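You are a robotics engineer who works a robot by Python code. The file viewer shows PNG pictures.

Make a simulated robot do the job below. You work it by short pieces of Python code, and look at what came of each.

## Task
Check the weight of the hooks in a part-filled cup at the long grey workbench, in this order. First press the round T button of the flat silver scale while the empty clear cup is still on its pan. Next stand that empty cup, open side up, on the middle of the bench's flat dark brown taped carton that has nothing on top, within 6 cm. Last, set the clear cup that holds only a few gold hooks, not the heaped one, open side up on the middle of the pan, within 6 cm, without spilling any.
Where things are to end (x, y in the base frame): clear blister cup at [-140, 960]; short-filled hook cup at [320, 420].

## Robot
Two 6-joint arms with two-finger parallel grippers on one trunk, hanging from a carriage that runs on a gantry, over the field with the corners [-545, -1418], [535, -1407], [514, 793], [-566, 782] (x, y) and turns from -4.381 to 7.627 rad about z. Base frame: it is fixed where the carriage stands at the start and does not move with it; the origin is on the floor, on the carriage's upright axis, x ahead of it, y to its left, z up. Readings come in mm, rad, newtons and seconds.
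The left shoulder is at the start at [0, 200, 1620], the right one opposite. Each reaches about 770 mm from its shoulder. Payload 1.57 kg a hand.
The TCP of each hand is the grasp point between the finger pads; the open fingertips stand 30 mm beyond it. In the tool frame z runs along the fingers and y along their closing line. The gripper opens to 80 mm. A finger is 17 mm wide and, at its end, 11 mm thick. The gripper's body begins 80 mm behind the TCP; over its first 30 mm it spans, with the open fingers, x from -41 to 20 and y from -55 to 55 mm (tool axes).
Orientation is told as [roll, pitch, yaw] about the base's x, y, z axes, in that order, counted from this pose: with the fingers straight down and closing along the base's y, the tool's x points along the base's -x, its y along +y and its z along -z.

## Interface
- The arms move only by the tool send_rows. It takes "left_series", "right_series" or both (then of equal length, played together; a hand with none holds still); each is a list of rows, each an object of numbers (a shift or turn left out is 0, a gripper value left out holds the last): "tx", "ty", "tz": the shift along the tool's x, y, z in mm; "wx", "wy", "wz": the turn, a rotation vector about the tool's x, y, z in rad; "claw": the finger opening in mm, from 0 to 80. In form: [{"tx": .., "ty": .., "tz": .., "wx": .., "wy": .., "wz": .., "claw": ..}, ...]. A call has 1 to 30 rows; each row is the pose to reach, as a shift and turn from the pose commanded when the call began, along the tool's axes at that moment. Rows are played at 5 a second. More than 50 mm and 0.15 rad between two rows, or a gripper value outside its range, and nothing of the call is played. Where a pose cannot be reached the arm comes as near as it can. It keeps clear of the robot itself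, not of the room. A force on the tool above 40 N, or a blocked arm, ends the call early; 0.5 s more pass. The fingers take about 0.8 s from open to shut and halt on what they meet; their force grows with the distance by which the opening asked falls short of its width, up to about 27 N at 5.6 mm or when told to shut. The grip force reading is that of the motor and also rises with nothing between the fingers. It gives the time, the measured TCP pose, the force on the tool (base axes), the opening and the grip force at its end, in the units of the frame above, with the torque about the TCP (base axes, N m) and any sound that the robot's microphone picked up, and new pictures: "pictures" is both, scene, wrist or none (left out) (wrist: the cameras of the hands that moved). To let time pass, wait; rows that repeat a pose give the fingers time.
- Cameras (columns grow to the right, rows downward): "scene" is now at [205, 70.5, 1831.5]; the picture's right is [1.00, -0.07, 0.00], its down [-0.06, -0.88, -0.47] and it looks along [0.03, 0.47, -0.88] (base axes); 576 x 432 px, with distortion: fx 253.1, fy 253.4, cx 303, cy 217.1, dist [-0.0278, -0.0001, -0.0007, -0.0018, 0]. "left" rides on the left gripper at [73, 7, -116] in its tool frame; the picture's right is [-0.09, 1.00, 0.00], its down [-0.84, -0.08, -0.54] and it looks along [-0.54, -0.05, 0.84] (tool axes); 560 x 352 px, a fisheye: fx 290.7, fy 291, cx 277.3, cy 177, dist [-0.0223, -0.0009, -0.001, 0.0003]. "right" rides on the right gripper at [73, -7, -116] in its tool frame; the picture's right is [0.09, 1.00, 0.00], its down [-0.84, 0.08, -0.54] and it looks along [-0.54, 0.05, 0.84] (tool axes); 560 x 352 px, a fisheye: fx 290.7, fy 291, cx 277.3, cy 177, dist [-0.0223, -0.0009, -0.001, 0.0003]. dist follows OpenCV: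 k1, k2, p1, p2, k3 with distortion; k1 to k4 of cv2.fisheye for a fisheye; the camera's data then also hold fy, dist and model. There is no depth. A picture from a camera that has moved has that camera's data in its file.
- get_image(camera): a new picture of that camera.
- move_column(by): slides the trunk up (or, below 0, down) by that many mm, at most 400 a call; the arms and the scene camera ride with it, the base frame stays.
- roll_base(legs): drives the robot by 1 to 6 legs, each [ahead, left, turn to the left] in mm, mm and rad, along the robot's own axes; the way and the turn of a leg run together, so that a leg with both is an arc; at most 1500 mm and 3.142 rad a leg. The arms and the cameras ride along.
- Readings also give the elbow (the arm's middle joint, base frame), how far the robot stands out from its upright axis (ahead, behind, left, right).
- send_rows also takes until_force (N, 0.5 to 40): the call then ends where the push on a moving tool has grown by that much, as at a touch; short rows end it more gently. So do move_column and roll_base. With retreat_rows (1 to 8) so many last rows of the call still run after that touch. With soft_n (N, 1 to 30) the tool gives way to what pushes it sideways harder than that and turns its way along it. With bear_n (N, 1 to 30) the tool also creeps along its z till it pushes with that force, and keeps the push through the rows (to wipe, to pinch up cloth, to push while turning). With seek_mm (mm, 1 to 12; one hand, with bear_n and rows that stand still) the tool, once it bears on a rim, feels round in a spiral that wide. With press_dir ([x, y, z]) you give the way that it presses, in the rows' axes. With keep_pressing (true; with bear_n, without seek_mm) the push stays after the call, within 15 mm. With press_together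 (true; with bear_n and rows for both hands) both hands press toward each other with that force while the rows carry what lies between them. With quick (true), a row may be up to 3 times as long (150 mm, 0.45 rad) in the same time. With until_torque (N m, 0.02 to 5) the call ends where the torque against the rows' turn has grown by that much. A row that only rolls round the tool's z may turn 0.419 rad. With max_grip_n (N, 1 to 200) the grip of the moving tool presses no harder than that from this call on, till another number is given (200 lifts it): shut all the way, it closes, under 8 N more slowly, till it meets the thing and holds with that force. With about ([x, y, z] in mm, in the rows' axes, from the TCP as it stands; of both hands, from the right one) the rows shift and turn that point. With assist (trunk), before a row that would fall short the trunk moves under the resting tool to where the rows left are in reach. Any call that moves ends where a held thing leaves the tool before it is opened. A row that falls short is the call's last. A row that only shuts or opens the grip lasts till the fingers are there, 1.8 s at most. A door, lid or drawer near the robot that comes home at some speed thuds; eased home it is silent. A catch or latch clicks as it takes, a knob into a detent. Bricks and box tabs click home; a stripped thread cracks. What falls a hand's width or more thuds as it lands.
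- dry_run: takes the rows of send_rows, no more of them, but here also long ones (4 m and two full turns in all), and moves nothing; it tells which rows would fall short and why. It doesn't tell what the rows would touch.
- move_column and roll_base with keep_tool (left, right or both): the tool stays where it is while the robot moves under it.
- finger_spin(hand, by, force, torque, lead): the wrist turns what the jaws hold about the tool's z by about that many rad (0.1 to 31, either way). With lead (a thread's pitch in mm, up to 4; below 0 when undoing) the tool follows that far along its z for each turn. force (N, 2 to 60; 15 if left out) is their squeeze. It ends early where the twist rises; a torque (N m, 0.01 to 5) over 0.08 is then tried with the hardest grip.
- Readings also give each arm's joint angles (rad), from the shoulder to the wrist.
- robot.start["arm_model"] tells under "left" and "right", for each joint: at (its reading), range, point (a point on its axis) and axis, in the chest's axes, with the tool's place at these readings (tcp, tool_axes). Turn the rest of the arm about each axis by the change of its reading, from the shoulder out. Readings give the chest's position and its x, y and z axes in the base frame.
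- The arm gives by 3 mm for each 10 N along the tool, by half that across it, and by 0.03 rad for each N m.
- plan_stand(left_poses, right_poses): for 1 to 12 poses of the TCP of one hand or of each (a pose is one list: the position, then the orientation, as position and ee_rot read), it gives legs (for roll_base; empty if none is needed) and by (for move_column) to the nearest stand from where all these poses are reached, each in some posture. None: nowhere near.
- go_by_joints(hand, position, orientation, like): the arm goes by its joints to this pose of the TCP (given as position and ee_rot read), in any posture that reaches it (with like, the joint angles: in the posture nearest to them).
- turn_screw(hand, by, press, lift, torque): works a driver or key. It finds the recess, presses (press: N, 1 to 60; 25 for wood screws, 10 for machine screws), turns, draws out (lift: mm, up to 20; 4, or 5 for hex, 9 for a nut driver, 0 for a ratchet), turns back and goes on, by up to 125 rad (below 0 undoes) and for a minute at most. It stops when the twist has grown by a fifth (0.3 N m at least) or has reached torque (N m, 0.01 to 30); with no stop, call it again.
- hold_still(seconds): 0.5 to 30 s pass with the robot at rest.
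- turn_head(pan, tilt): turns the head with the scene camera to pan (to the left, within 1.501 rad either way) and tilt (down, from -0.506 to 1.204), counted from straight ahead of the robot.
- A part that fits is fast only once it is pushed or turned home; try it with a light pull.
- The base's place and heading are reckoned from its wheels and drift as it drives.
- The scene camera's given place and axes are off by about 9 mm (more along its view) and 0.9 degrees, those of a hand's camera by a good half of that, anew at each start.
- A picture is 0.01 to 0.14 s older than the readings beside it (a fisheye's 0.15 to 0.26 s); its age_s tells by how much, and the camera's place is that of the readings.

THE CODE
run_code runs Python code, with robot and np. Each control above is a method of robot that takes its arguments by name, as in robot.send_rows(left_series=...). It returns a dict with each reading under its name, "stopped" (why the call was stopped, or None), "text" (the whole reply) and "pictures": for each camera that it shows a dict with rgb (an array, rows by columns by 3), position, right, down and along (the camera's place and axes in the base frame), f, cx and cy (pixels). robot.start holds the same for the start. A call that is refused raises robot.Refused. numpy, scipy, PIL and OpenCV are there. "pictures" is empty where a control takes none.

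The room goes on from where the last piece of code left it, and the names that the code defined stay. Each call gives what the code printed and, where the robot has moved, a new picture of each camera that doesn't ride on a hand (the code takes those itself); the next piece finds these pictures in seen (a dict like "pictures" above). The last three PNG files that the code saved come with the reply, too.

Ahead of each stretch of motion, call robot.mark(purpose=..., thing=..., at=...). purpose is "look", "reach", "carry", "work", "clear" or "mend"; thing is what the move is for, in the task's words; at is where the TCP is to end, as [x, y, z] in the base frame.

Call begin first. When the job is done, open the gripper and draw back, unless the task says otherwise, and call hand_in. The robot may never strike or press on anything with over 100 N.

Request:
begin()

```text
The code runs in /workdir/runs/start0.
clock: 0.0
left_position: [230.4, 198.9, 997.2]
left_ee_rot: [-0.001, -0.501, 0.0]
left_wrist_force: [-0.5, 0.3, 0.8]
left_moment: [-0.01, 0.0, -0.04]
left_gripper_width: 80.0
left_gripper_force: 0.0
left_joint angles: [0.0, -0.365, 0.0, 1.491, 0.0, -0.627, 0.0]
left_elbow: [-77.7, 199.2, 1325.2]
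right_position: [272.7, 46.7, 996.3]
right_ee_rot: [-0.001, -0.001, 0.0]
right_wrist_force: [-0.3, 0.2, -0.4]
right_moment: [0.0, 0.02, 0.02]
right_gripper_width: 80.0
right_gripper_force: 0.1
right_joint angles: [-0.737, 0.574, 0.0, 0.386, 0.0, -0.96, 0.737]
right_elbow: [142.4, -71.4, 1385.3]
trunk travel left (down, up): [-620.0, 16.0]
robot x, y, heading: [2.6, -0.9, 0.003]
stands out: [322.0, 136.0, 263.0, 289.0]
chest position: [0.2, -0.3, 1621.6]
chest axes: [[1.0, 0.0, 0.0], [0.0, 1.0, 0.0], [0.0, 0.0, 1.0]]
head pan, tilt: [1.499, 1.079]
at 0 s; pictures: scene
```

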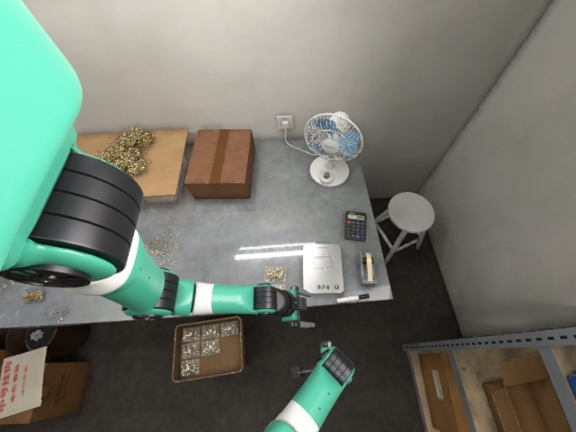

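```python
from PIL import Image
import json
s=robot.start
print({k:v for k,v in s.items() if k not in('pictures','text')})
p=s['pictures']['scene']
print({k:v for k,v in p.items() if k!='rgb'})
Image.fromarray(p['rgb']).resize((1728,1296),Image.LANCZOS).save('a.png')
Image.fromarray(p['rgb'][200:330,230:410]).resize((1440,1040),Image.LANCZOS).save('b.png')
```

```text
{'stopped': None, 'clock': 0.0, 'left_position': [230.4, 198.9, 997.2], 'left_ee_rot': [-0.001, -0.501, 0.0], 'left_wrist_force': [-0.5, 0.3, 0.8], 'left_moment': [-0.01, 0.0, -0.04], 'left_gripper_width': 80.0, 'left_gripper_force': 0.0, 'left_joint angles': [0.0, -0.365, 0.0, 1.491, 0.0, -0.627, 0.0], 'left_elbow': [-77.7, 199.2, 1325.2], 'right_position': [272.7, 46.7, 996.3], 'right_ee_rot': [-0.001, -0.001, 0.0], 'right_wrist_force': [-0.3, 0.2, -0.4], 'right_moment': [0.0, 0.02, 0.02], 'right_gripper_width': 80.0, 'right_gripper_force': 0.1, 'right_joint angles': [-0.737, 0.574, 0.0, 0.386, 0.0, -0.96, 0.737], 'right_elbow': [142.4, -71.4, 1385.3], 'trunk travel left (down, up)': [-620.0, 16.0], 'robot x, y, heading': [2.6, -0.9, 0.003], 'stands out': [322.0, 136.0, 263.0, 289.0], 'chest position': [0.2, -0.3, 1621.6], 'chest axes': [[1.0, 0.0, 0.0], [0.0, 1.0, 0.0], [0.0, 0.0, 1.0]], 'head pan, tilt': [1.499, 1.079], 'arm_model': {'left': {'at': [-0.0007, -0.36442, 0.0, 1.49121, -0.00017, -0.62588, 0.0007], 'range': [[-1.8675, 1.8675], [-1.15192, 2.16421], [0.0, 0.0], [0.03491, 2.56563], [-2.86234, 2.86234], [-0.95993, 2.00713], [-3.00197, 3.00197]], 'point': [[0.0, 199.6, 95.2], [0.0, 199.6, 0.0], [-32.4, 199.6, -84.9], [-76.7, 199.6, -294.9], [-23.1, 199.6, -357.4], [121.2, 199.5, -426.1], [154.9, 199.5, -487.5]], 'axis': [[0.0, 0.0, 1.0], [-0.0007, -1.0, 0.0], [0.0, 0.0, 0.0], [-0.0007, -1.0, 0.0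], [-0.9031, 0.0006, 0.4295], [-0.0008, -1.0, -0.0001], [-0.4804, 0.0002, 0.8771]], 'slides': [False, False, False, False, False, False, False], 'tcp': [229.3, 199.4, -623.4], 'tool_axes': [[-0.8771, 0.0, -0.4804], [0.0002, 1.0, -0.0002], [0.4804, -0.0002, -0.8771]]}, 'right': {'at': [-0.73723, 0.57474, 0.0, 0.38519, 0.0, -0.95993, 0.73723], 'range': [[-1.8675, 1.8675], [-1.15192, 2.16421], [0.0, 0.0], [0.03491, 2.56563], [-2.86234, 2.86234], [-0.95993, 2.00713], [-3.00197, 3.00197]], 'point': [[0.0, -199.6, 95.2], [0.0, -199.6, 0.0], [36.6, -166.4, -76.3], [142.7, -70.0, -236.0], [174.1, -41.5, -306.6], [271.0, 46.6, -398.3], [271.1, 46.6, -468.3]], 'axis': [[0.0, 0.0, -1.0], [0.6723, -0.7403, 0.0], [0.0, 0.0, 0.0], [0.6723, -0.7403, 0.0], [0.6064, 0.5507, -0.5735], [0.6723, -0.7403, 0.0], [0.0001, 0.0, -1.0]], 'slides': [False, False, False, False, False, False, False], 'tcp': [271.1, 46.6, -623.3], 'tool_axes': [[-1.0, -0.0001, -0.0001], [-0.0001, 1.0, 0.0], [0.0001, 0.0, -1.0]]}}}
{'position': array([ 205. ,   70.5, 1831.5]), 'right': array([ 0.9975, -0.0707,  0.    ]), 'down': array([-0.0623, -0.8791, -0.4726]), 'along': array([ 0.0334,  0.4714, -0.8813]), 'f': 253.1, 'cx': 303.0, 'cy': 217.1, 'fy': 253.4, 'dist': array([-0.0278, -0.0001, -0.0007, -0.0018,  0.    ]), 'model': 'radial', 'age_s': 0.045}
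at 0 s; pictures: a.png, b.png
```

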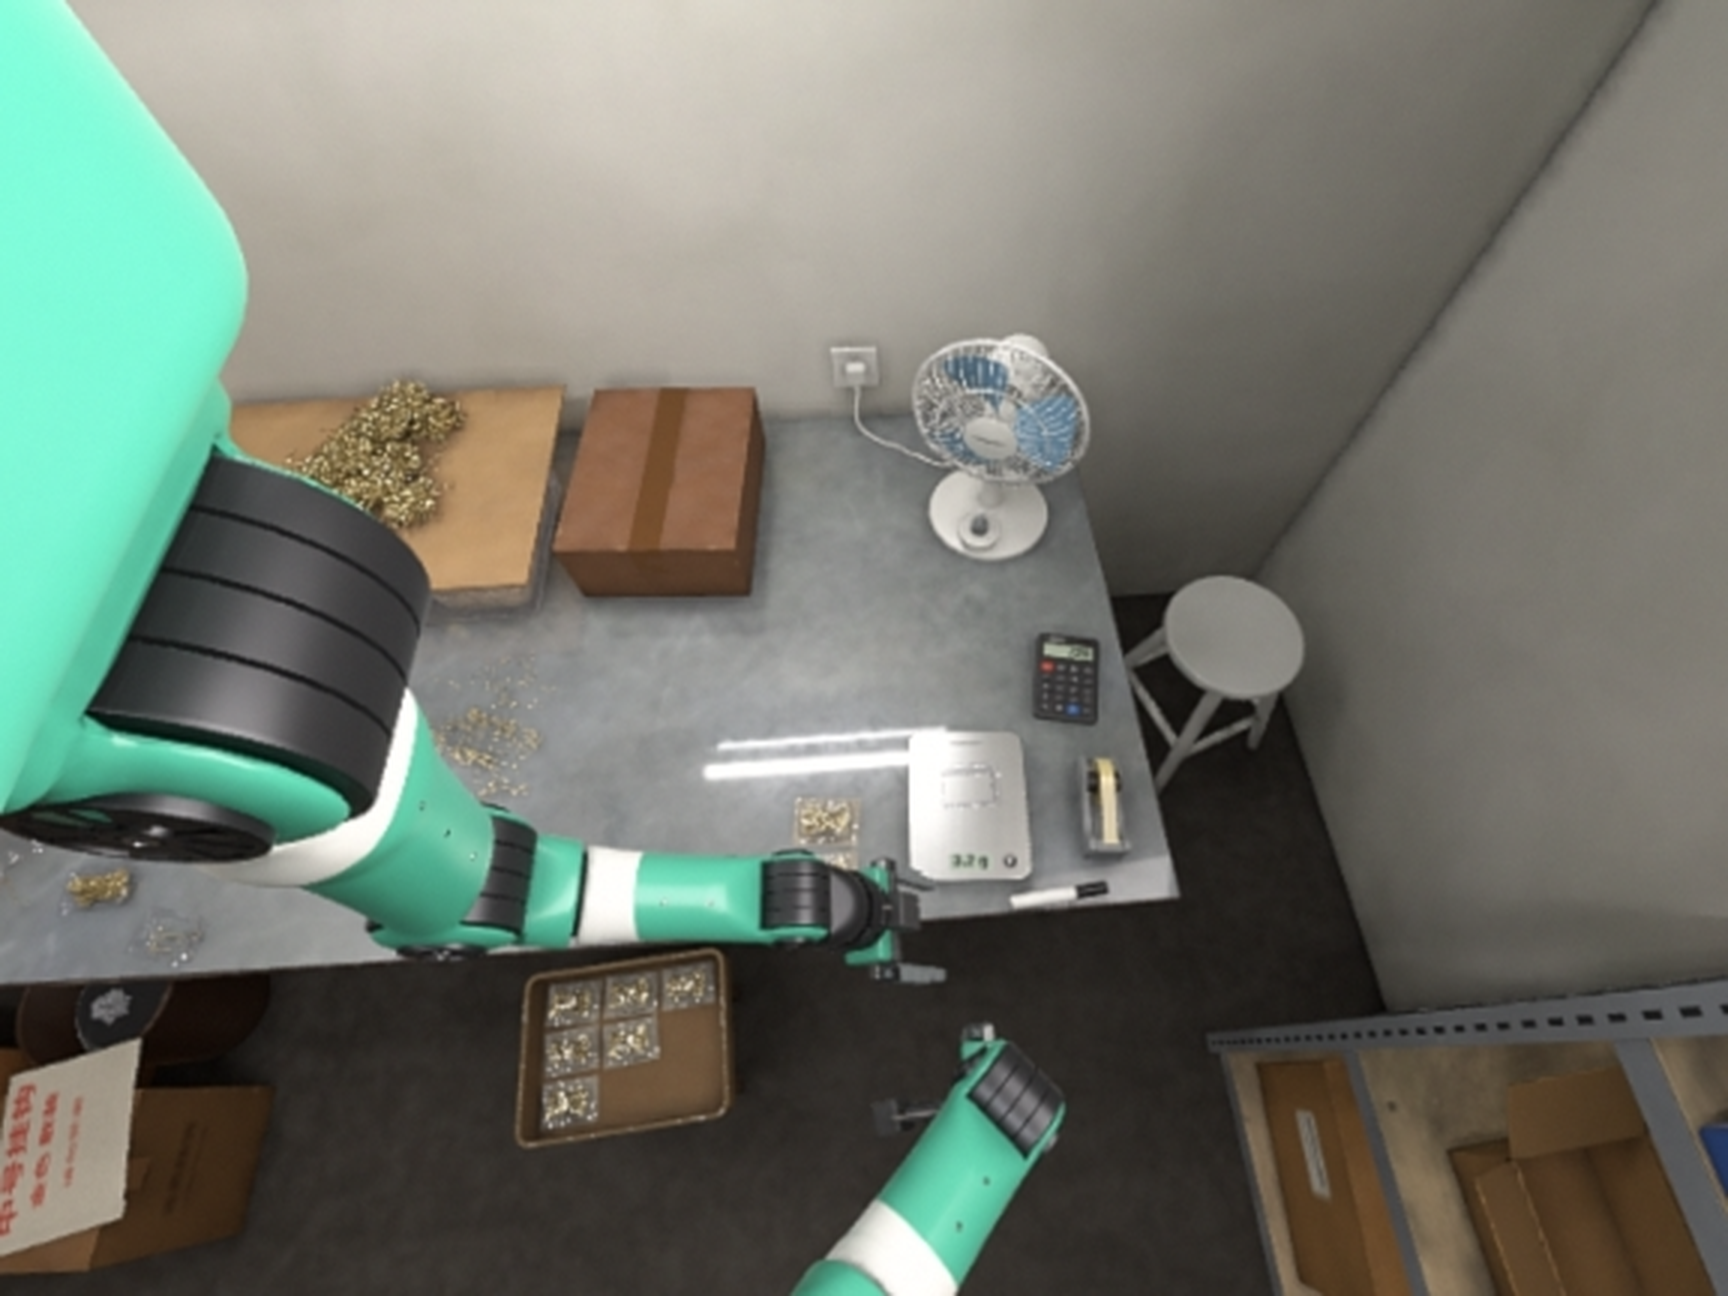

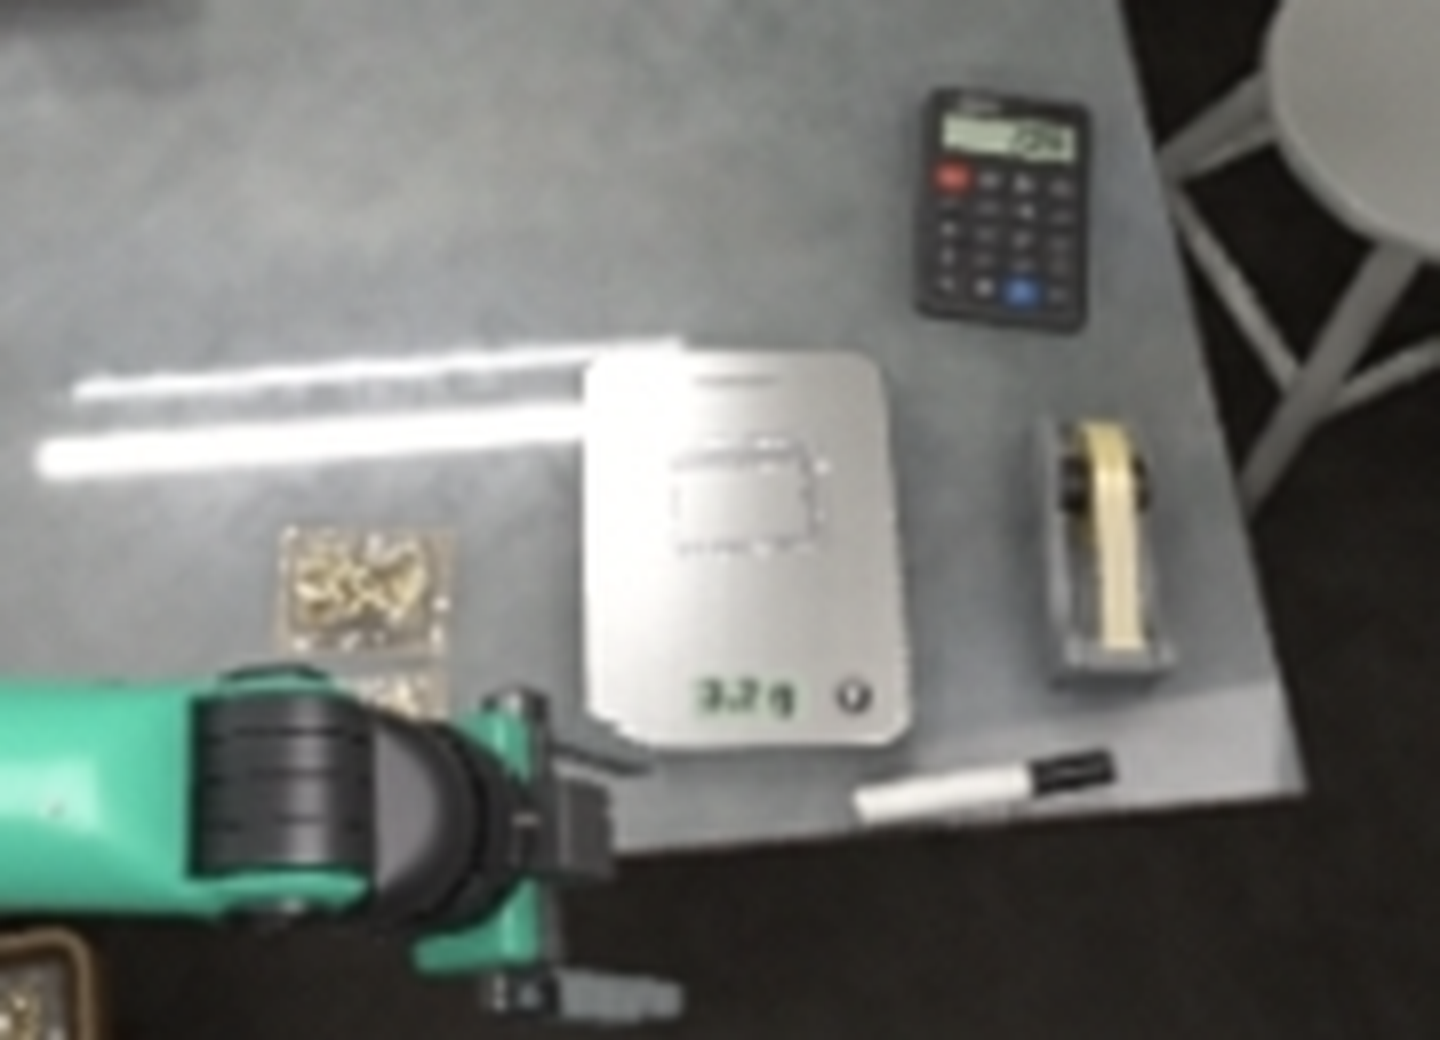

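```python
import cv2
from scipy.spatial.transform import Rotation as Rot
def ray(p,u,v):
    K=np.array([[p['f'],0,p['cx']],[0,p.get('fy',p['f']),p['cy']],[0,0,1.]])
    pt=np.array([[[u,v]]],float)
    if p.get('model')=='fisheye':
        x,y=cv2.fisheye.undistortPoints(pt,K,np.array(p['dist'],float)[:4])[0,0]
    else:
        x,y=cv2.undistortPoints(pt,K,np.array(p['dist'],float))[0,0]
    d=x*np.array(p['right'])+y*np.array(p['down'])+np.array(p['along'])
    return d/np.linalg.norm(d)
def onz(p,u,v,z):
    d=ray(p,u,v);o=np.array(p['position']);return o+d*(z-o[2])/d[2]
def proj(p,P):
    P=np.atleast_2d(np.array(P,float))-np.array(p['position'])
    C=np.stack([P@np.array(p['right']),P@np.array(p['down']),P@np.array(p['along'])],1)
    K=np.array([[p['f'],0,p['cx']],[0,p.get('fy',p['f']),p['cy']],[0,0,1.]])
    if p.get('model')=='fisheye':
        return cv2.fisheye.projectPoints(C[None],np.zeros(3),np.zeros(3),K,np.array(p['dist'],float)[:4])[0].reshape(-1,2)
    return cv2.projectPoints(C,np.zeros(3),np.zeros(3),K,np.array(p['dist'],float))[0].reshape(-1,2)
def tri(obs):
    A=np.zeros((3,3));b=np.zeros(3)
    for p,u,v in obs:
        d=ray(p,u,v);M=np.eye(3)-np.outer(d,d);A+=M;b+=M@np.array(p['position'])
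    X=np.linalg.solve(A,b)
    return X,[np.round(proj(p,X)[0]-[u,v],1) for p,u,v in obs]
def save(p,name,box=None,k=3):
    im=p['rgb']
    if box: im=im[box[1]:box[3],box[0]:box[2]]
    Image.fromarray(im).resize((int(im.shape[1]*k),int(im.shape[0]*k)),Image.LANCZOS).save(name)
def pic(c):
    r=robot.get_image(camera=c)
    return r['pictures'][c] if 'pictures' in r else r
S0=s['pictures']['scene']
L0=pic('left');R0=pic('right')
print({k:v for k,v in L0.items() if k!='rgb'})
print({k:v for k,v in R0.items() if k!='rgb'})
save(L0,'l.png');save(R0,'r.png')
for z in (700,750,800,850):
    print(z,onz(S0,323,262,z),onz(S0,219,156,z),onz(S0,336.5,287,z))
```

```text
{'position': array([ 109.8,  206.7, 1063.7]), 'right': array([0.0817, 0.9957, 0.0433]), 'down': array([ 0.4738, -0.0771,  0.8773]), 'along': array([ 0.8768, -0.0511, -0.478 ]), 'f': 290.7, 'cx': 277.3, 'cy': 177.0, 'fy': 291.0, 'dist': array([-0.0223, -0.0009, -0.001 ,  0.0003]), 'model': 'fisheye', 'age_s': 0.235}
{'position': array([ 197.9,   40.6, 1112. ]), 'right': array([-9.190e-02,  9.957e-01, -8.000e-04]), 'down': array([0.836 , 0.0776, 0.5433]), 'along': array([ 0.541 ,  0.0493, -0.8396]), 'f': 290.7, 'cx': 277.3, 'cy': 177.0, 'fy': 291.0, 'dist': array([-0.0223, -0.0009, -0.001 ,  0.0003]), 'model': 'fisheye', 'age_s': 0.191}
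700 [323.82275517 433.63730705 700.        ] [-212.96951166 1114.10371833  700.        ] [371.35729846 314.8661959  700.        ]
750 [318.57208106 417.59058557 750.        ] [-194.49980279 1067.9877785   750.        ] [364.00611426 304.06786643 750.        ]
800 [313.32140695 401.5438641  800.        ] [-176.03009393 1021.87183867  800.        ] [356.65493006 293.26953696 800.        ]
850 [308.07073284 385.49714262 850.        ] [-157.56038506  975.75589885  850.        ] [349.30374585 282.47120749 850.        ]
at 0 s; pictures: l.png, r.png
```

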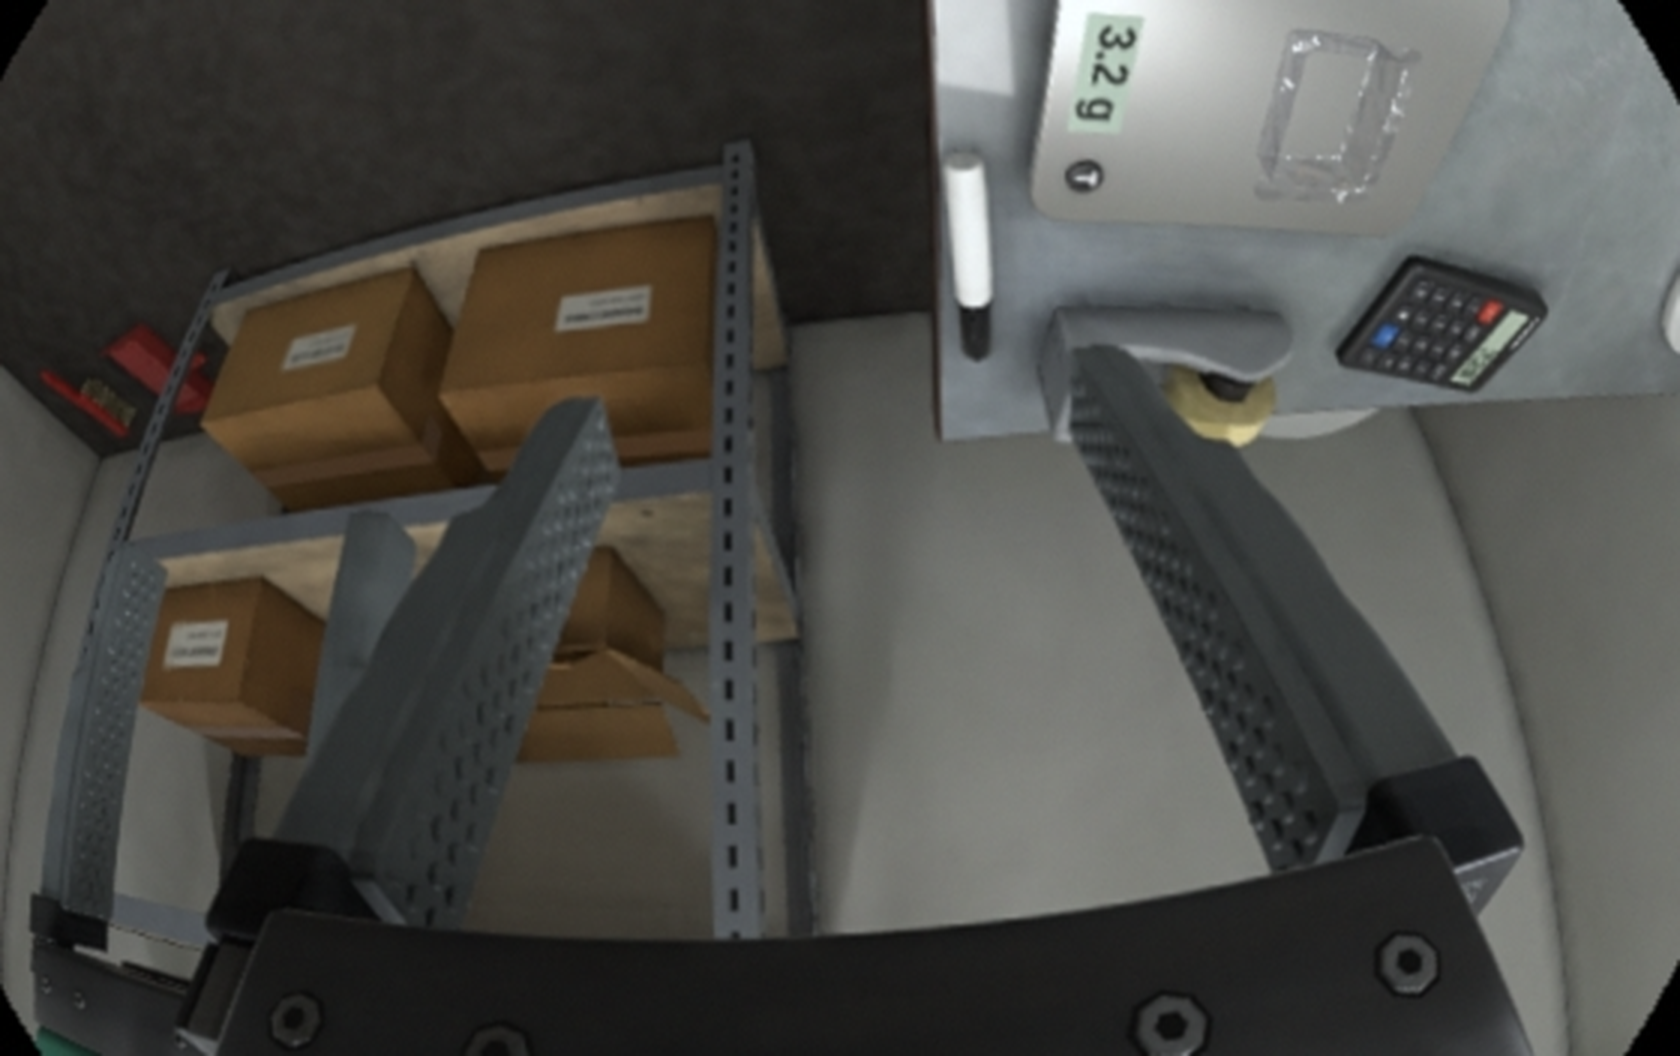

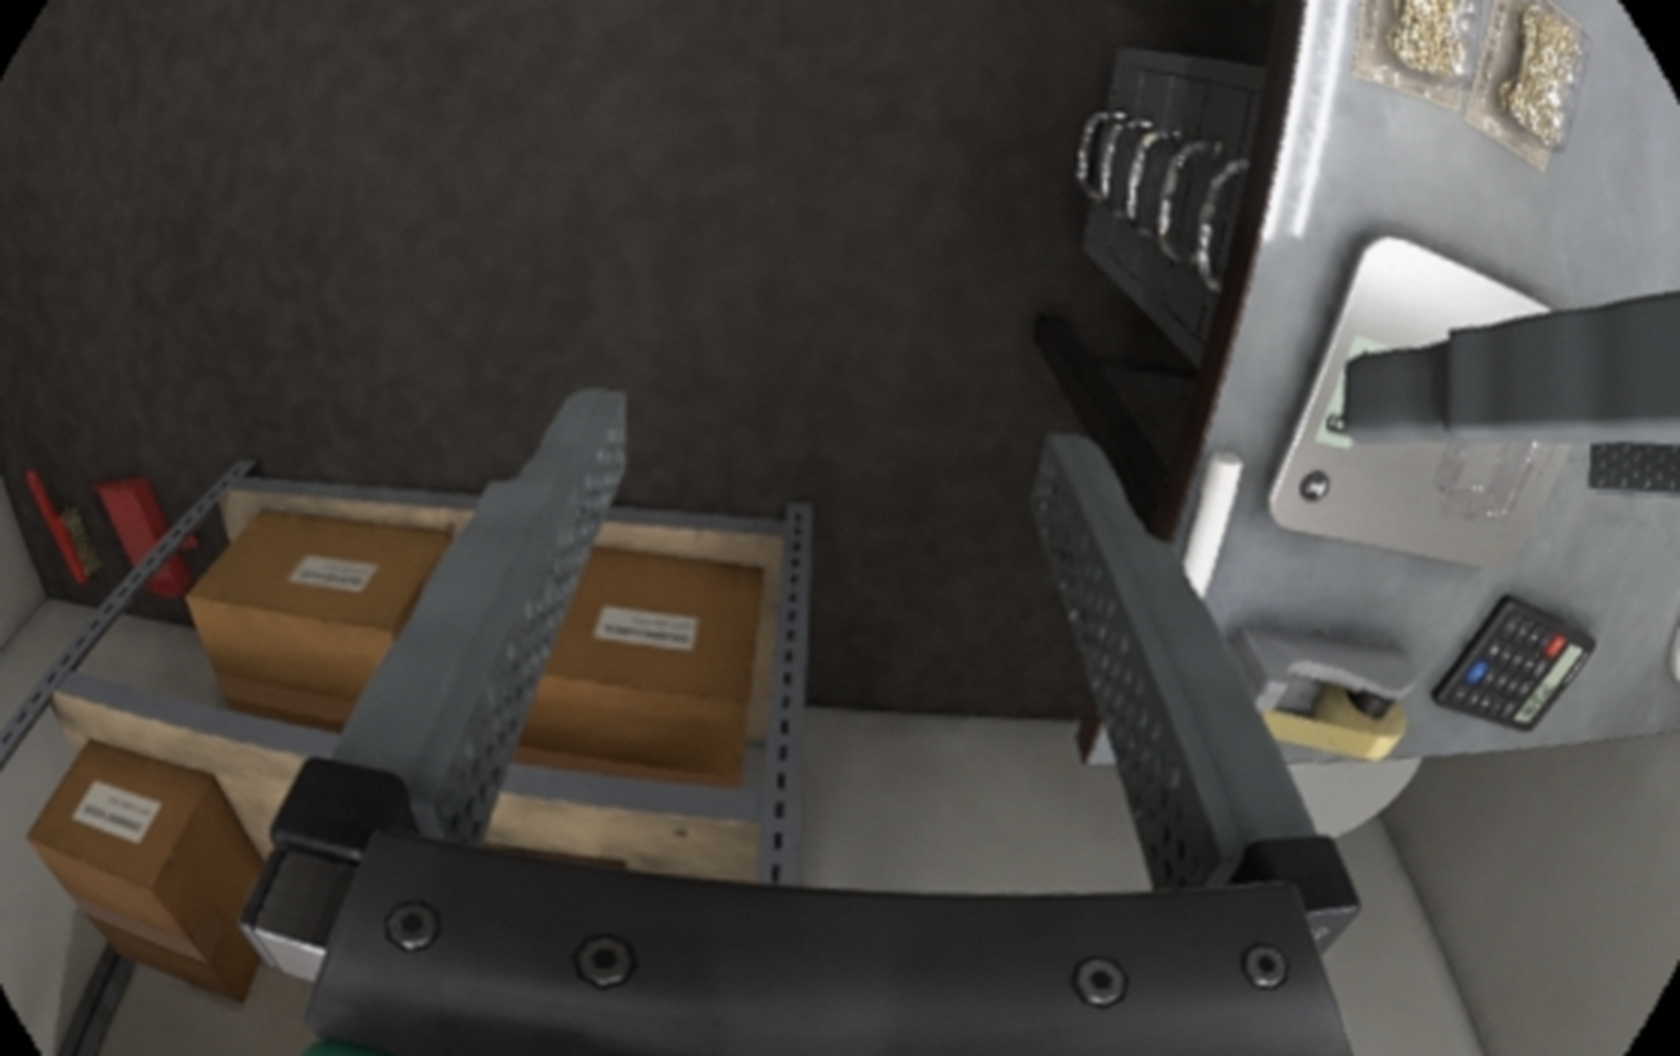

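```python
print('T',tri([(S0,336.7,286.8),(L0,1084/3-.33,177/3-.33),(R0,1315/3-.33,486/3-.33)]))
print('T lr',tri([(L0,1084/3-.33,177/3-.33),(R0,1315/3-.33,486/3-.33)]))
print('calc blue',tri([(S0,230+1021/8-.44,200+291/8-.44),(L0,1386/3-.33,335/3-.33),(R0,1481/3-.33,671/3-.33)]))
print('calc red',tri([(S0,230+953/8-.44,200+177/8-.44),(L0,1490/3-.33,311/3-.33),(R0,1555/3-.33,645/3-.33)]))
print('corner',tri([(S0,230+1306/8-.44,200+792/8-.44),(L0,942/3-.33,440/3-.33),(R0,1088/3-.33,765/3-.33)]))
for z in (740,760): print(onz(S0,33,296,z),onz(S0,57,312,z),onz(S0,275,273,z))
save(S0,'a.png',(0,260,110,340),12)
save(L0,'b.png',(330,0,510,100),8)
save(R0,'c.png',(410,0,560,200),6)
```

```text
T (array([366.62443064, 310.00942744, 754.24556738]), [array([ 0.3, -1.5]), array([-3.7,  4. ]), array([ 0.2, -5.3])])
T lr (array([382.24189566, 325.3350147 , 732.63672359]), [array([1.7, 2.7]), array([-1.2, -2.6])])
calc blue (array([493.22045493, 536.89320324, 750.38811932]), [array([ 0.2, -1.1]), array([-3.9,  3.8]), array([ 1.6, -4.9])])
calc red (array([465.35584613, 612.92209429, 751.82972697]), [array([ 0.3, -1. ]), array([-4.5,  3.9]), array([ 2.4, -5.4])])
corner (array([599.71618397, 247.57665612, 736.19108433]), [array([ 0.2, -1.6]), array([-3.5,  1.8]), array([ 0.7, -2.8])])
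[-940.37325897  350.52554562  740.        ] [-807.54086744  277.97464466  740.        ] [104.47187933 386.01727873 740.        ]
[-919.38611726  345.39452325  760.        ] [-788.98766785  274.17300206  760.        ] [106.31389712 380.23592685 760.        ]
at 0 s; pictures: a.png, b.png, c.png
```

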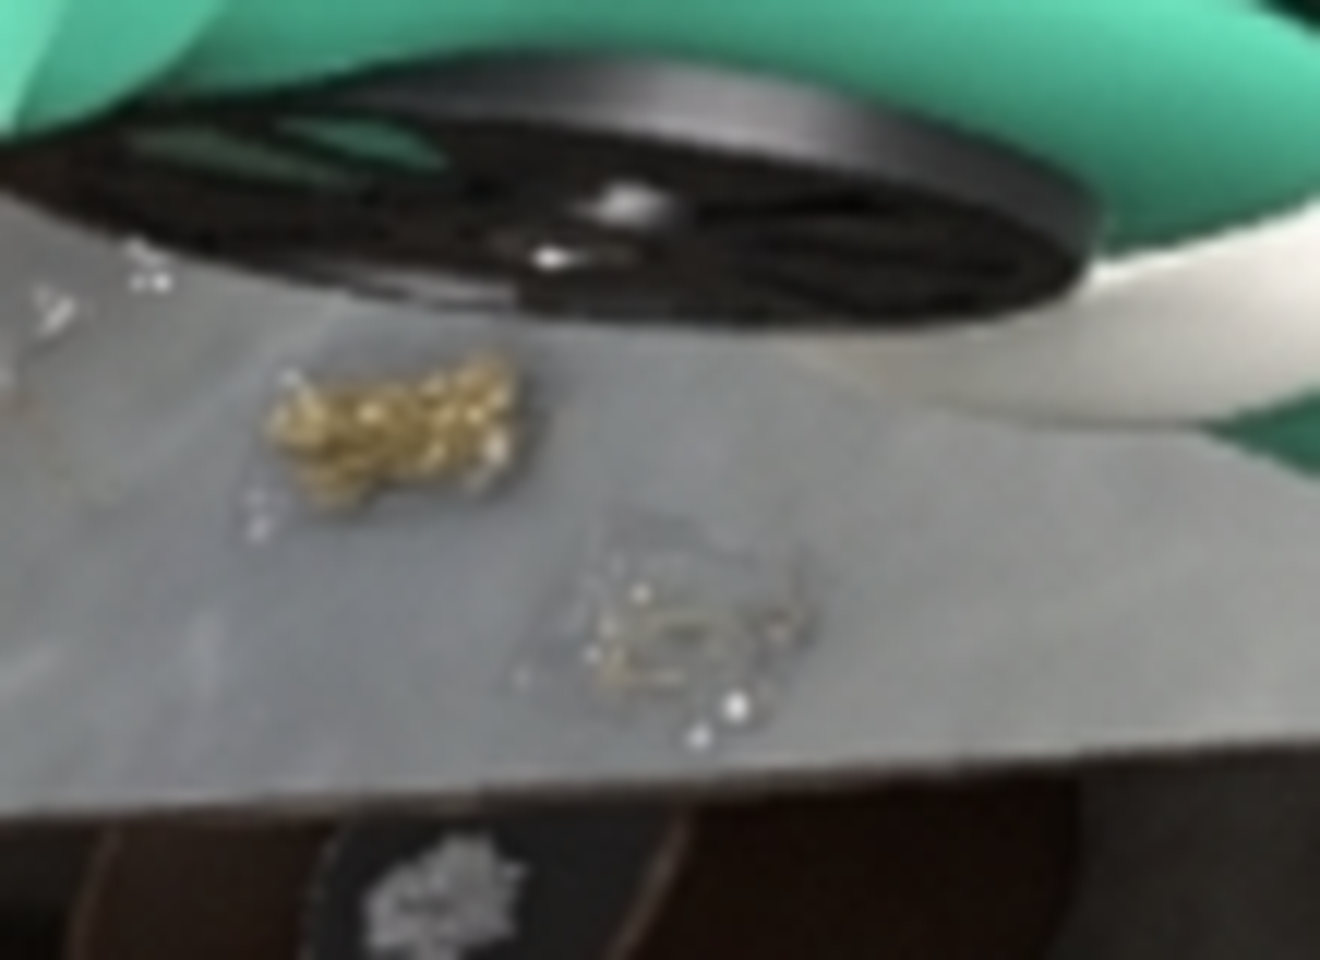

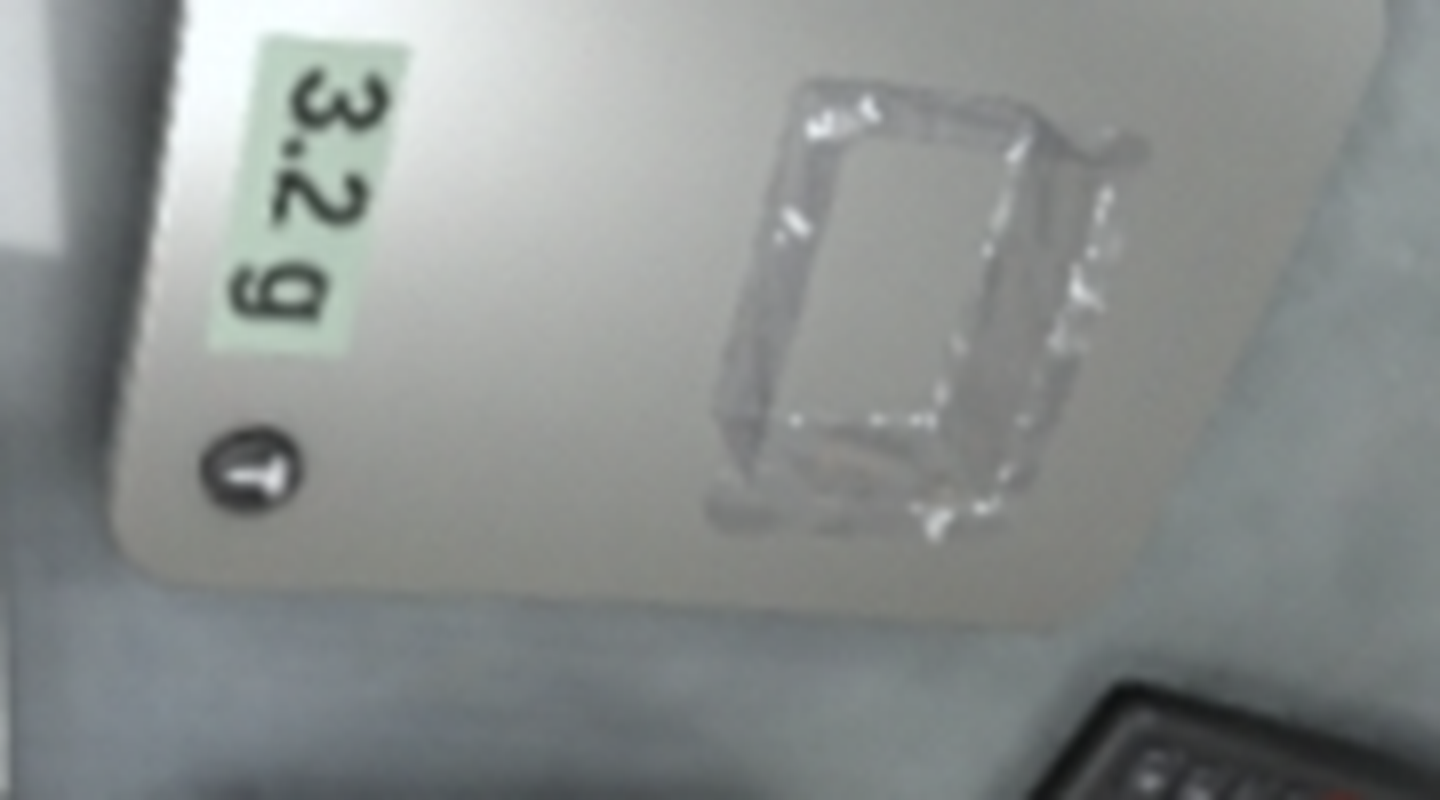

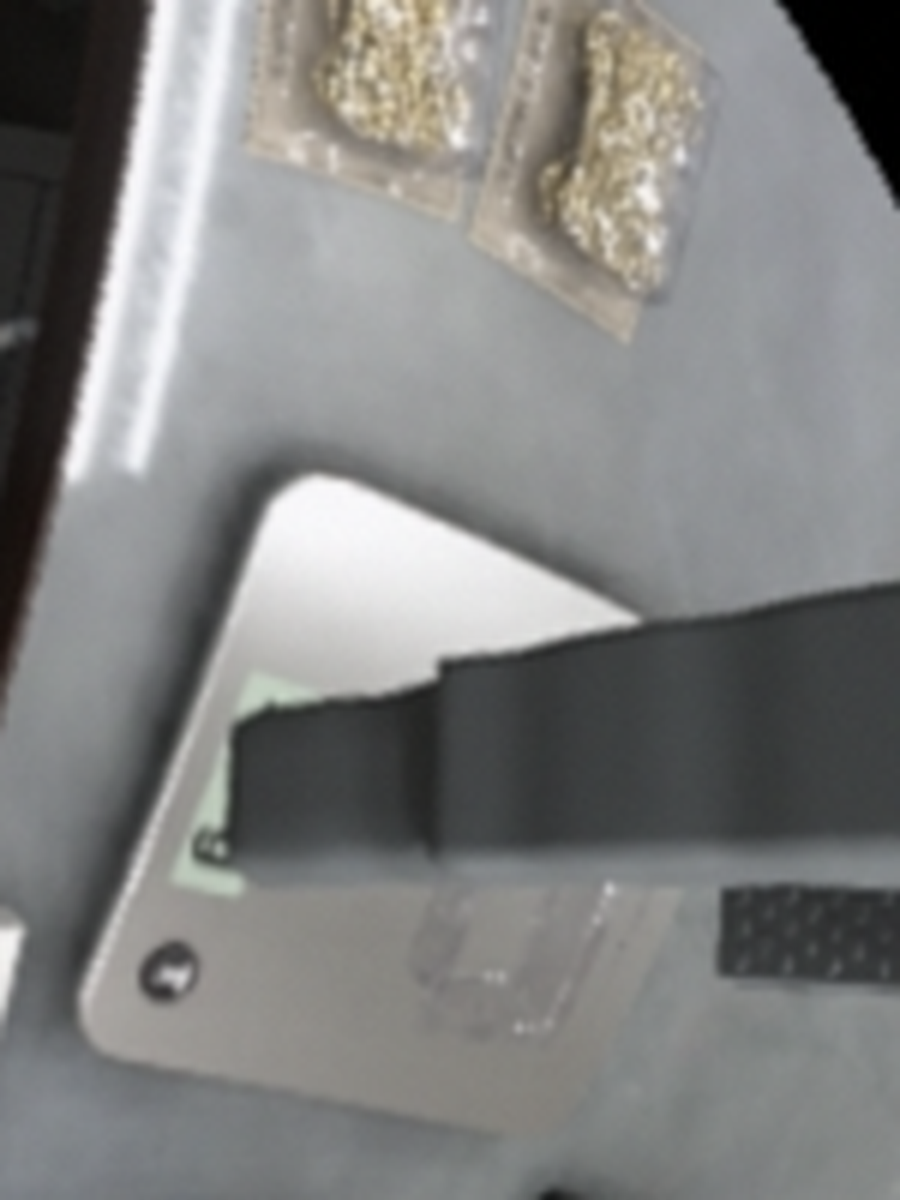

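```python
from scipy.optimize import least_squares
from scipy.spatial.transform import Slerp
R0m=np.diag([-1.,1,-1])
def Rm(e): return Rot.from_euler('xyz',e).as_matrix()@R0m
def eul(R): return Rot.from_matrix(R@R0m).as_euler('xyz')
AM=s['arm_model']
def fk(h,q):
    m=AM[h];R=np.eye(3);t=np.zeros(3);pts=[]
    for i in range(7):
        a=np.array(m['axis'][i]);p=np.array(m['point'][i]);pts.append(R@p+t)
        if np.linalg.norm(a)<.5: continue
        Ri=Rot.from_rotvec(a/np.linalg.norm(a)*(q[i]-m['at'][i])).as_matrix()
        t=R@(p-Ri@p)+t;R=R@Ri
    return R@np.array(m['tcp'])+t,R@np.array(m['tool_axes']).T,pts
idx=[0,1,3,4,5,6]
def ik(h,P,R,q0):
    rg=np.array(AM[h]['range'])[idx]
    def full(x):
        q=np.zeros(7);q[idx]=x;return q
    def f(x):
        p,r,_=fk(h,full(x));return np.r_[p-P,300*Rot.from_matrix(r.T@R).as_rotvec()]
    x0=np.clip(np.array(q0)[idx],rg[:,0]+1e-3,rg[:,1]-1e-3)
    o=least_squares(f,x0,bounds=(rg[:,0],rg[:,1]))
    return full(o.x),np.linalg.norm(o.fun)
print(fk('left',s['left_joint angles'])[:2],Rm(s['left_ee_rot']))
np.set_printoptions(precision=3,suppress=True,linewidth=160)
for H in (1460,1440,1420,1400):
  for tilt in (.35,.5):
    out=[]
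    for P in ([358,310,778],[358,310,850],[315,420,780],[315,420,860]):
        q,e=ik('left',np.array(P)-[0,0,H],Rm([0,-tilt,0]),s['left_joint angles']);out.append((round(e),round(q[3],2),round(q[5],2)))
    print(H,tilt,out)
# carton
for nm,(u,v) in dict(fl=(554,550),fr=(735,549),br=(755,388),bl=(596,390)).items():
    print(nm,[onz(S0,u/3-.33,v/3-.33,z) for z in (860,880)])
for nm,(u,v) in dict(fl=(583,596),fr=(750,595),wall=(800,418),fanbase=(989,513),edge1=(0,983),edge2=(1178,897)).items():
    print(nm,onz(S0,u/3-.33,v/3-.33,738))
for z in (1000,1050): print('fan',onz(S0,913/3,400/3,z),onz(S0,1090/3,425/3,z),onz(S0,990/3,438/3,z))
# cup in left picture
for nm,(u,v) in dict(a=(800,80),b=(1148,140),c=(1010,535),d=(705,525)).items():
    print(nm,[onz(L0,330+u/8-.44,v/8-.44,z) for z in (755,775)])
for nm,(u,v) in dict(a=(842,150),b=(1020,150),c=(935,420),d=(775,420)).items():
    print('in',nm,[onz(L0,330+u/8-.44,v/8-.44,z) for z in (755,)])
```

```text
(array([ 228.6482666 ,  199.53812207, -623.717892  ]), array([[-8.78015955e-01,  4.09569507e-05,  4.78723885e-01],
       [-5.16635926e-05,  1.00000004e+00,  3.66986156e-05],
       [-4.78723876e-01, -1.73052802e-05, -8.78015974e-01]])) [[-8.77102698e-01  4.80302801e-04  4.80302641e-01]
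 [ 0.00000000e+00  9.99999500e-01 -9.99999833e-04]
 [-4.80302881e-01 -8.77102551e-04 -8.77102259e-01]]
1460 0.35 [(17, np.float64(0.25), np.float64(-0.39)), (0, np.float64(1.05), np.float64(-0.92)), (27, np.float64(0.25), np.float64(-0.5)), (7, np.float64(0.93), np.float64(-0.96))]
1460 0.5 [(14, np.float64(0.25), np.float64(-0.26)), (0, np.float64(1.1), np.float64(-0.76)), (26, np.float64(0.25), np.float64(-0.46)), (0, np.float64(1.02), np.float64(-0.91))]
1440 0.35 [(0, np.float64(0.25), np.float64(-0.42)), (10, np.float64(1.14), np.float64(-0.96)), (11, np.float64(0.25), np.float64(-0.54)), (24, np.float64(0.97), np.float64(-0.96))]
1440 0.5 [(0, np.float64(0.47), np.float64(-0.38)), (0, np.float64(1.24), np.float64(-0.86)), (10, np.float64(0.25), np.float64(-0.49)), (8, np.float64(1.12), np.float64(-0.96))]
1420 0.35 [(0, np.float64(0.75), np.float64(-0.71)), (26, np.float64(1.2), np.float64(-0.96)), (0, np.float64(0.52), np.float64(-0.71)), (41, np.float64(1.02), np.float64(-0.96))]
1420 0.5 [(0, np.float64(0.8), np.float64(-0.57)), (0, np.float64(1.36), np.float64(-0.96)), (0, np.float64(0.55), np.float64(-0.65)), (23, np.float64(1.19), np.float64(-0.96))]
1400 0.35 [(0, np.float64(0.95), np.float64(-0.85)), (41, np.float64(1.26), np.float64(-0.96)), (0, np.float64(0.81), np.float64(-0.89)), (57, np.float64(1.09), np.float64(-0.96))]
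1400 0.5 [(0, np.float64(1.0), np.float64(-0.7)), (13, np.float64(1.43), np.float64(-0.96)), (0, np.float64(0.83), np.float64(-0.8)), (38, np.float64(1.26), np.float64(-0.96))]
fl [array([-303.248,  811.334,  860.   ]), array([-292.785,  796.083,  880.   ])]
fr [array([-18.671, 792.504, 860.   ]), array([-14.066, 777.64 , 880.   ])]
br [array([   3.146, 1144.911,  860.   ]), array([   7.302, 1122.793,  880.   ])]
bl [array([-281.897, 1161.822,  860.   ]), array([-271.873, 1139.355,  880.   ])]
fl [-302.558  803.365  738.   ]
fr [-17.54  784.973 738.   ]
wall [  68.227 1190.44   738.   ]
fanbase [409.836 931.004 738.   ]
edge1 [-1035.275   227.932   738.   ]
edge2 [594.511 240.363 738.   ]
fan [ 273.28   945.153 1000.   ] [ 532.142  876.407 1000.   ] [ 380.281  860.515 1000.   ]
fan [ 269.174  892.558 1050.   ] [ 512.47   827.946 1050.   ] [ 369.741  813.01  1050.   ]
a [array([271.888, 397.666, 755.   ]), array([261.386, 385.294, 775.   ])]
b [array([272.429, 470.197, 755.   ]), array([261.893, 453.126, 775.   ])]
c [array([366.939, 474.335, 755.   ]), array([350.279, 456.995, 775.   ])]
d [array([369.268, 404.777, 755.   ]), array([352.457, 391.944, 775.   ])]
in a [array([284.437, 409.041, 755.   ])]
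in b [array([279.227, 444.057, 755.   ])]
in c [array([340.278, 446.307, 755.   ])]
in d [array([343.334, 412.187, 755.   ])]
at 0 s; pictures: none, as the robot has not moved
```

```python
last=dict(s)
def upd(r):
    global last
    last.update({k:v for k,v in r.items() if k not in('pictures',)})
    return r
def show(r,h='left'):
    print({k:r.get(k) for k in ('stopped','clock',h+'_position',h+'_ee_rot',h+'_wrist_force',h+'_gripper_width',h+'_gripper_force',h+'_joint angles','chest position','robot x, y, heading')})
def pose(h): return np.array(last[h+'_position'],float),Rm(last[h+'_ee_rot'])
def ease(t): return t*t*(3-2*t)
def mkrows(h,Ps,Rs,claws=None):
    P0,Rc=pose(h);rows=[]
    for i,(P,R) in enumerate(zip(Ps,Rs)):
        t=Rc.T@(np.array(P)-P0);w=Rot.from_matrix(Rc.T@R).as_rotvec()
        d=dict(tx=t[0],ty=t[1],tz=t[2],wx=w[0],wy=w[1],wz=w[2])
        if claws is not None and claws[i] is not None: d['claw']=claws[i]
        rows.append({k:float(v) for k,v in d.items()})
    return rows
def bez(C,t):
    C=[np.array(c,float) for c in C]
    while len(C)>1: C=[(1-t)*a+t*b for a,b in zip(C[:-1],C[1:])]
    return C[0]
def path(h,P,e,n,via=(),claw=None,ez=ease):
    P0,Rc=pose(h);R=Rc if e is None else Rm(e)
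    sl=Slerp([0,1],Rot.from_matrix([Rc,R]));ts=[ez((i+1)/n) for i in range(n)]
    Ps=[bez([P0,*via,P],t) for t in ts];Rs=[sl(t).as_matrix() for t in ts]
    cl=None
    if claw is not None:
        c0=min(80,max(0,last[h+'_gripper_width']));cl=[c0+(claw-c0)*t for t in ts]
    return mkrows(h,Ps,Rs,cl)
lr=path('left',[356,310,1040],[0,-.5,0],12,claw=0)
rr=path('right',[320,-200,1160],[0,-.85,0],12,via=[[320,-100,1040]])
print(ik('right',np.array([320,-200,-460]),Rm([0,-.85,0]),s['right_joint angles']))
print(robot.dry_run(left_series=lr,right_series=rr)['text'])
# shelf post
print(tri([(L0,738/3,148/3),(R0,797/3,508/3)]))
for z in (1200,1400,1500,1600): print(onz(S0,402,347,z))
```

```text
(array([ 0.003, -0.396,  0.   ,  2.027,  0.003, -0.782, -0.004]), np.float64(8.964446766039934e-13))
right hand would fall short: row 1, 2, 3, 4, 5, 6, 7, 8, 9, 10, 11, 12 (row 1: joint 5 at its end (1 is at the shoulder); short by 5.0 mm and 0.017 rad; another posture of the arm reaches the last pose; with assist the robot looks for a place from which the rows are in reach)
(array([893.606,  49.284, -28.536]), [array([0.3, 0.4]), array([-0.2, -0.5])])
[ 427.71    62.619 1200.   ]
[ 357.176   65.115 1400.   ]
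[ 321.909   66.363 1500.   ]
[ 286.643   67.611 1600.   ]
at 0 s; pictures: scene
```

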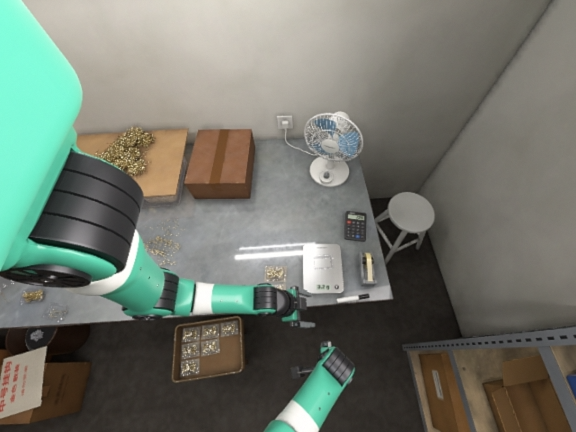

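```python
def jpath(h,q1,n,claw=None,lead=None):
    q0=np.array(last[h+'_joint angles']);p0,r0,_=fk(h,q0);rows=[]
    for i in range(n):
        t=ease((i+1)/n);q=q0+(np.array(q1)-q0)*t
        p,r,_=fk(h,q);d=r0.T@(p-p0);w=Rot.from_matrix(r0.T@r).as_rotvec()
        row=dict(tx=d[0],ty=d[1],tz=d[2],wx=w[0],wy=w[1],wz=w[2])
        if claw is not None: row['claw']=last[h+'_gripper_width']+(claw-last[h+'_gripper_width'])*t
        rows.append({k:float(v) for k,v in row.items()})
    return rows
qr=[0,-.4,0,2.03,0,-.72,0]
print(fk('right',qr)[0],eul(fk('right',qr)[1]),fk('right',qr)[2][3])
rr=jpath('right',qr,12)
A=np.array([[r[k] for k in('tx','ty','tz','wx','wy','wz')] for r in rr]);D=np.diff(np.vstack([np.zeros(6),A]),axis=0)
print(np.linalg.norm(D[:,:3],axis=1).max(),np.linalg.norm(D[:,3:],axis=1).max())
print(robot.dry_run(left_series=lr,right_series=rr)['text'])
```

```text
[ 327.272 -199.587 -449.589] [-0.   -0.91  0.  ] [ -87.087 -199.6   -292.013]
45.17483178583456 0.1218609319835298
every row is in reach
at 0 s; pictures: scene
```

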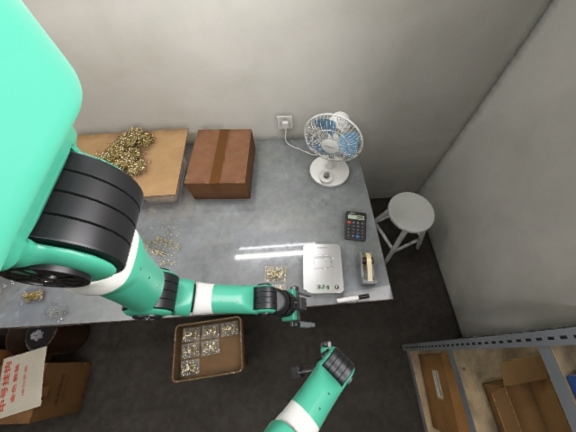

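```python
robot.mark(purpose='reach',thing='round T button of the scale',at=[358,310,850])
r=upd(robot.send_rows(left_series=lr,right_series=rr));show(r);show(r,'right')
L1=pic('left');L1['tcp']=pose('left');L0['tcp']=(np.array(s['left_position']),Rm(s['left_ee_rot']))
save(L1,'l.png')
```

```text
{'stopped': None, 'clock': 3.1, 'left_position': [355.1, 310.0, 1039.7], 'left_ee_rot': [0.0, -0.497, 0.001], 'left_wrist_force': [-0.5, 0.8, -0.1], 'left_gripper_width': 0.0, 'left_gripper_force': 19.7, 'left_joint angles': [0.421, 0.049, 0.0, 1.311, 0.248, -0.915, -0.529], 'chest position': [0.2, -0.3, 1621.6], 'robot x, y, heading': [2.6, -0.9, 0.003]}
{'stopped': None, 'clock': 3.1, 'right_position': [327.4, -199.6, 1170.5], 'right_ee_rot': [-0.004, -0.908, 0.0], 'right_wrist_force': [-0.1, -0.4, 0.1], 'right_gripper_width': 80.0, 'right_gripper_force': 0.0, 'right_joint angles': [-0.003, -0.4, 0.0, 2.032, -0.007, -0.723, 0.007], 'chest position': [0.2, -0.3, 1621.6], 'robot x, y, heading': [2.6, -0.9, 0.003]}
at 3 s; pictures: scene, l.png
```

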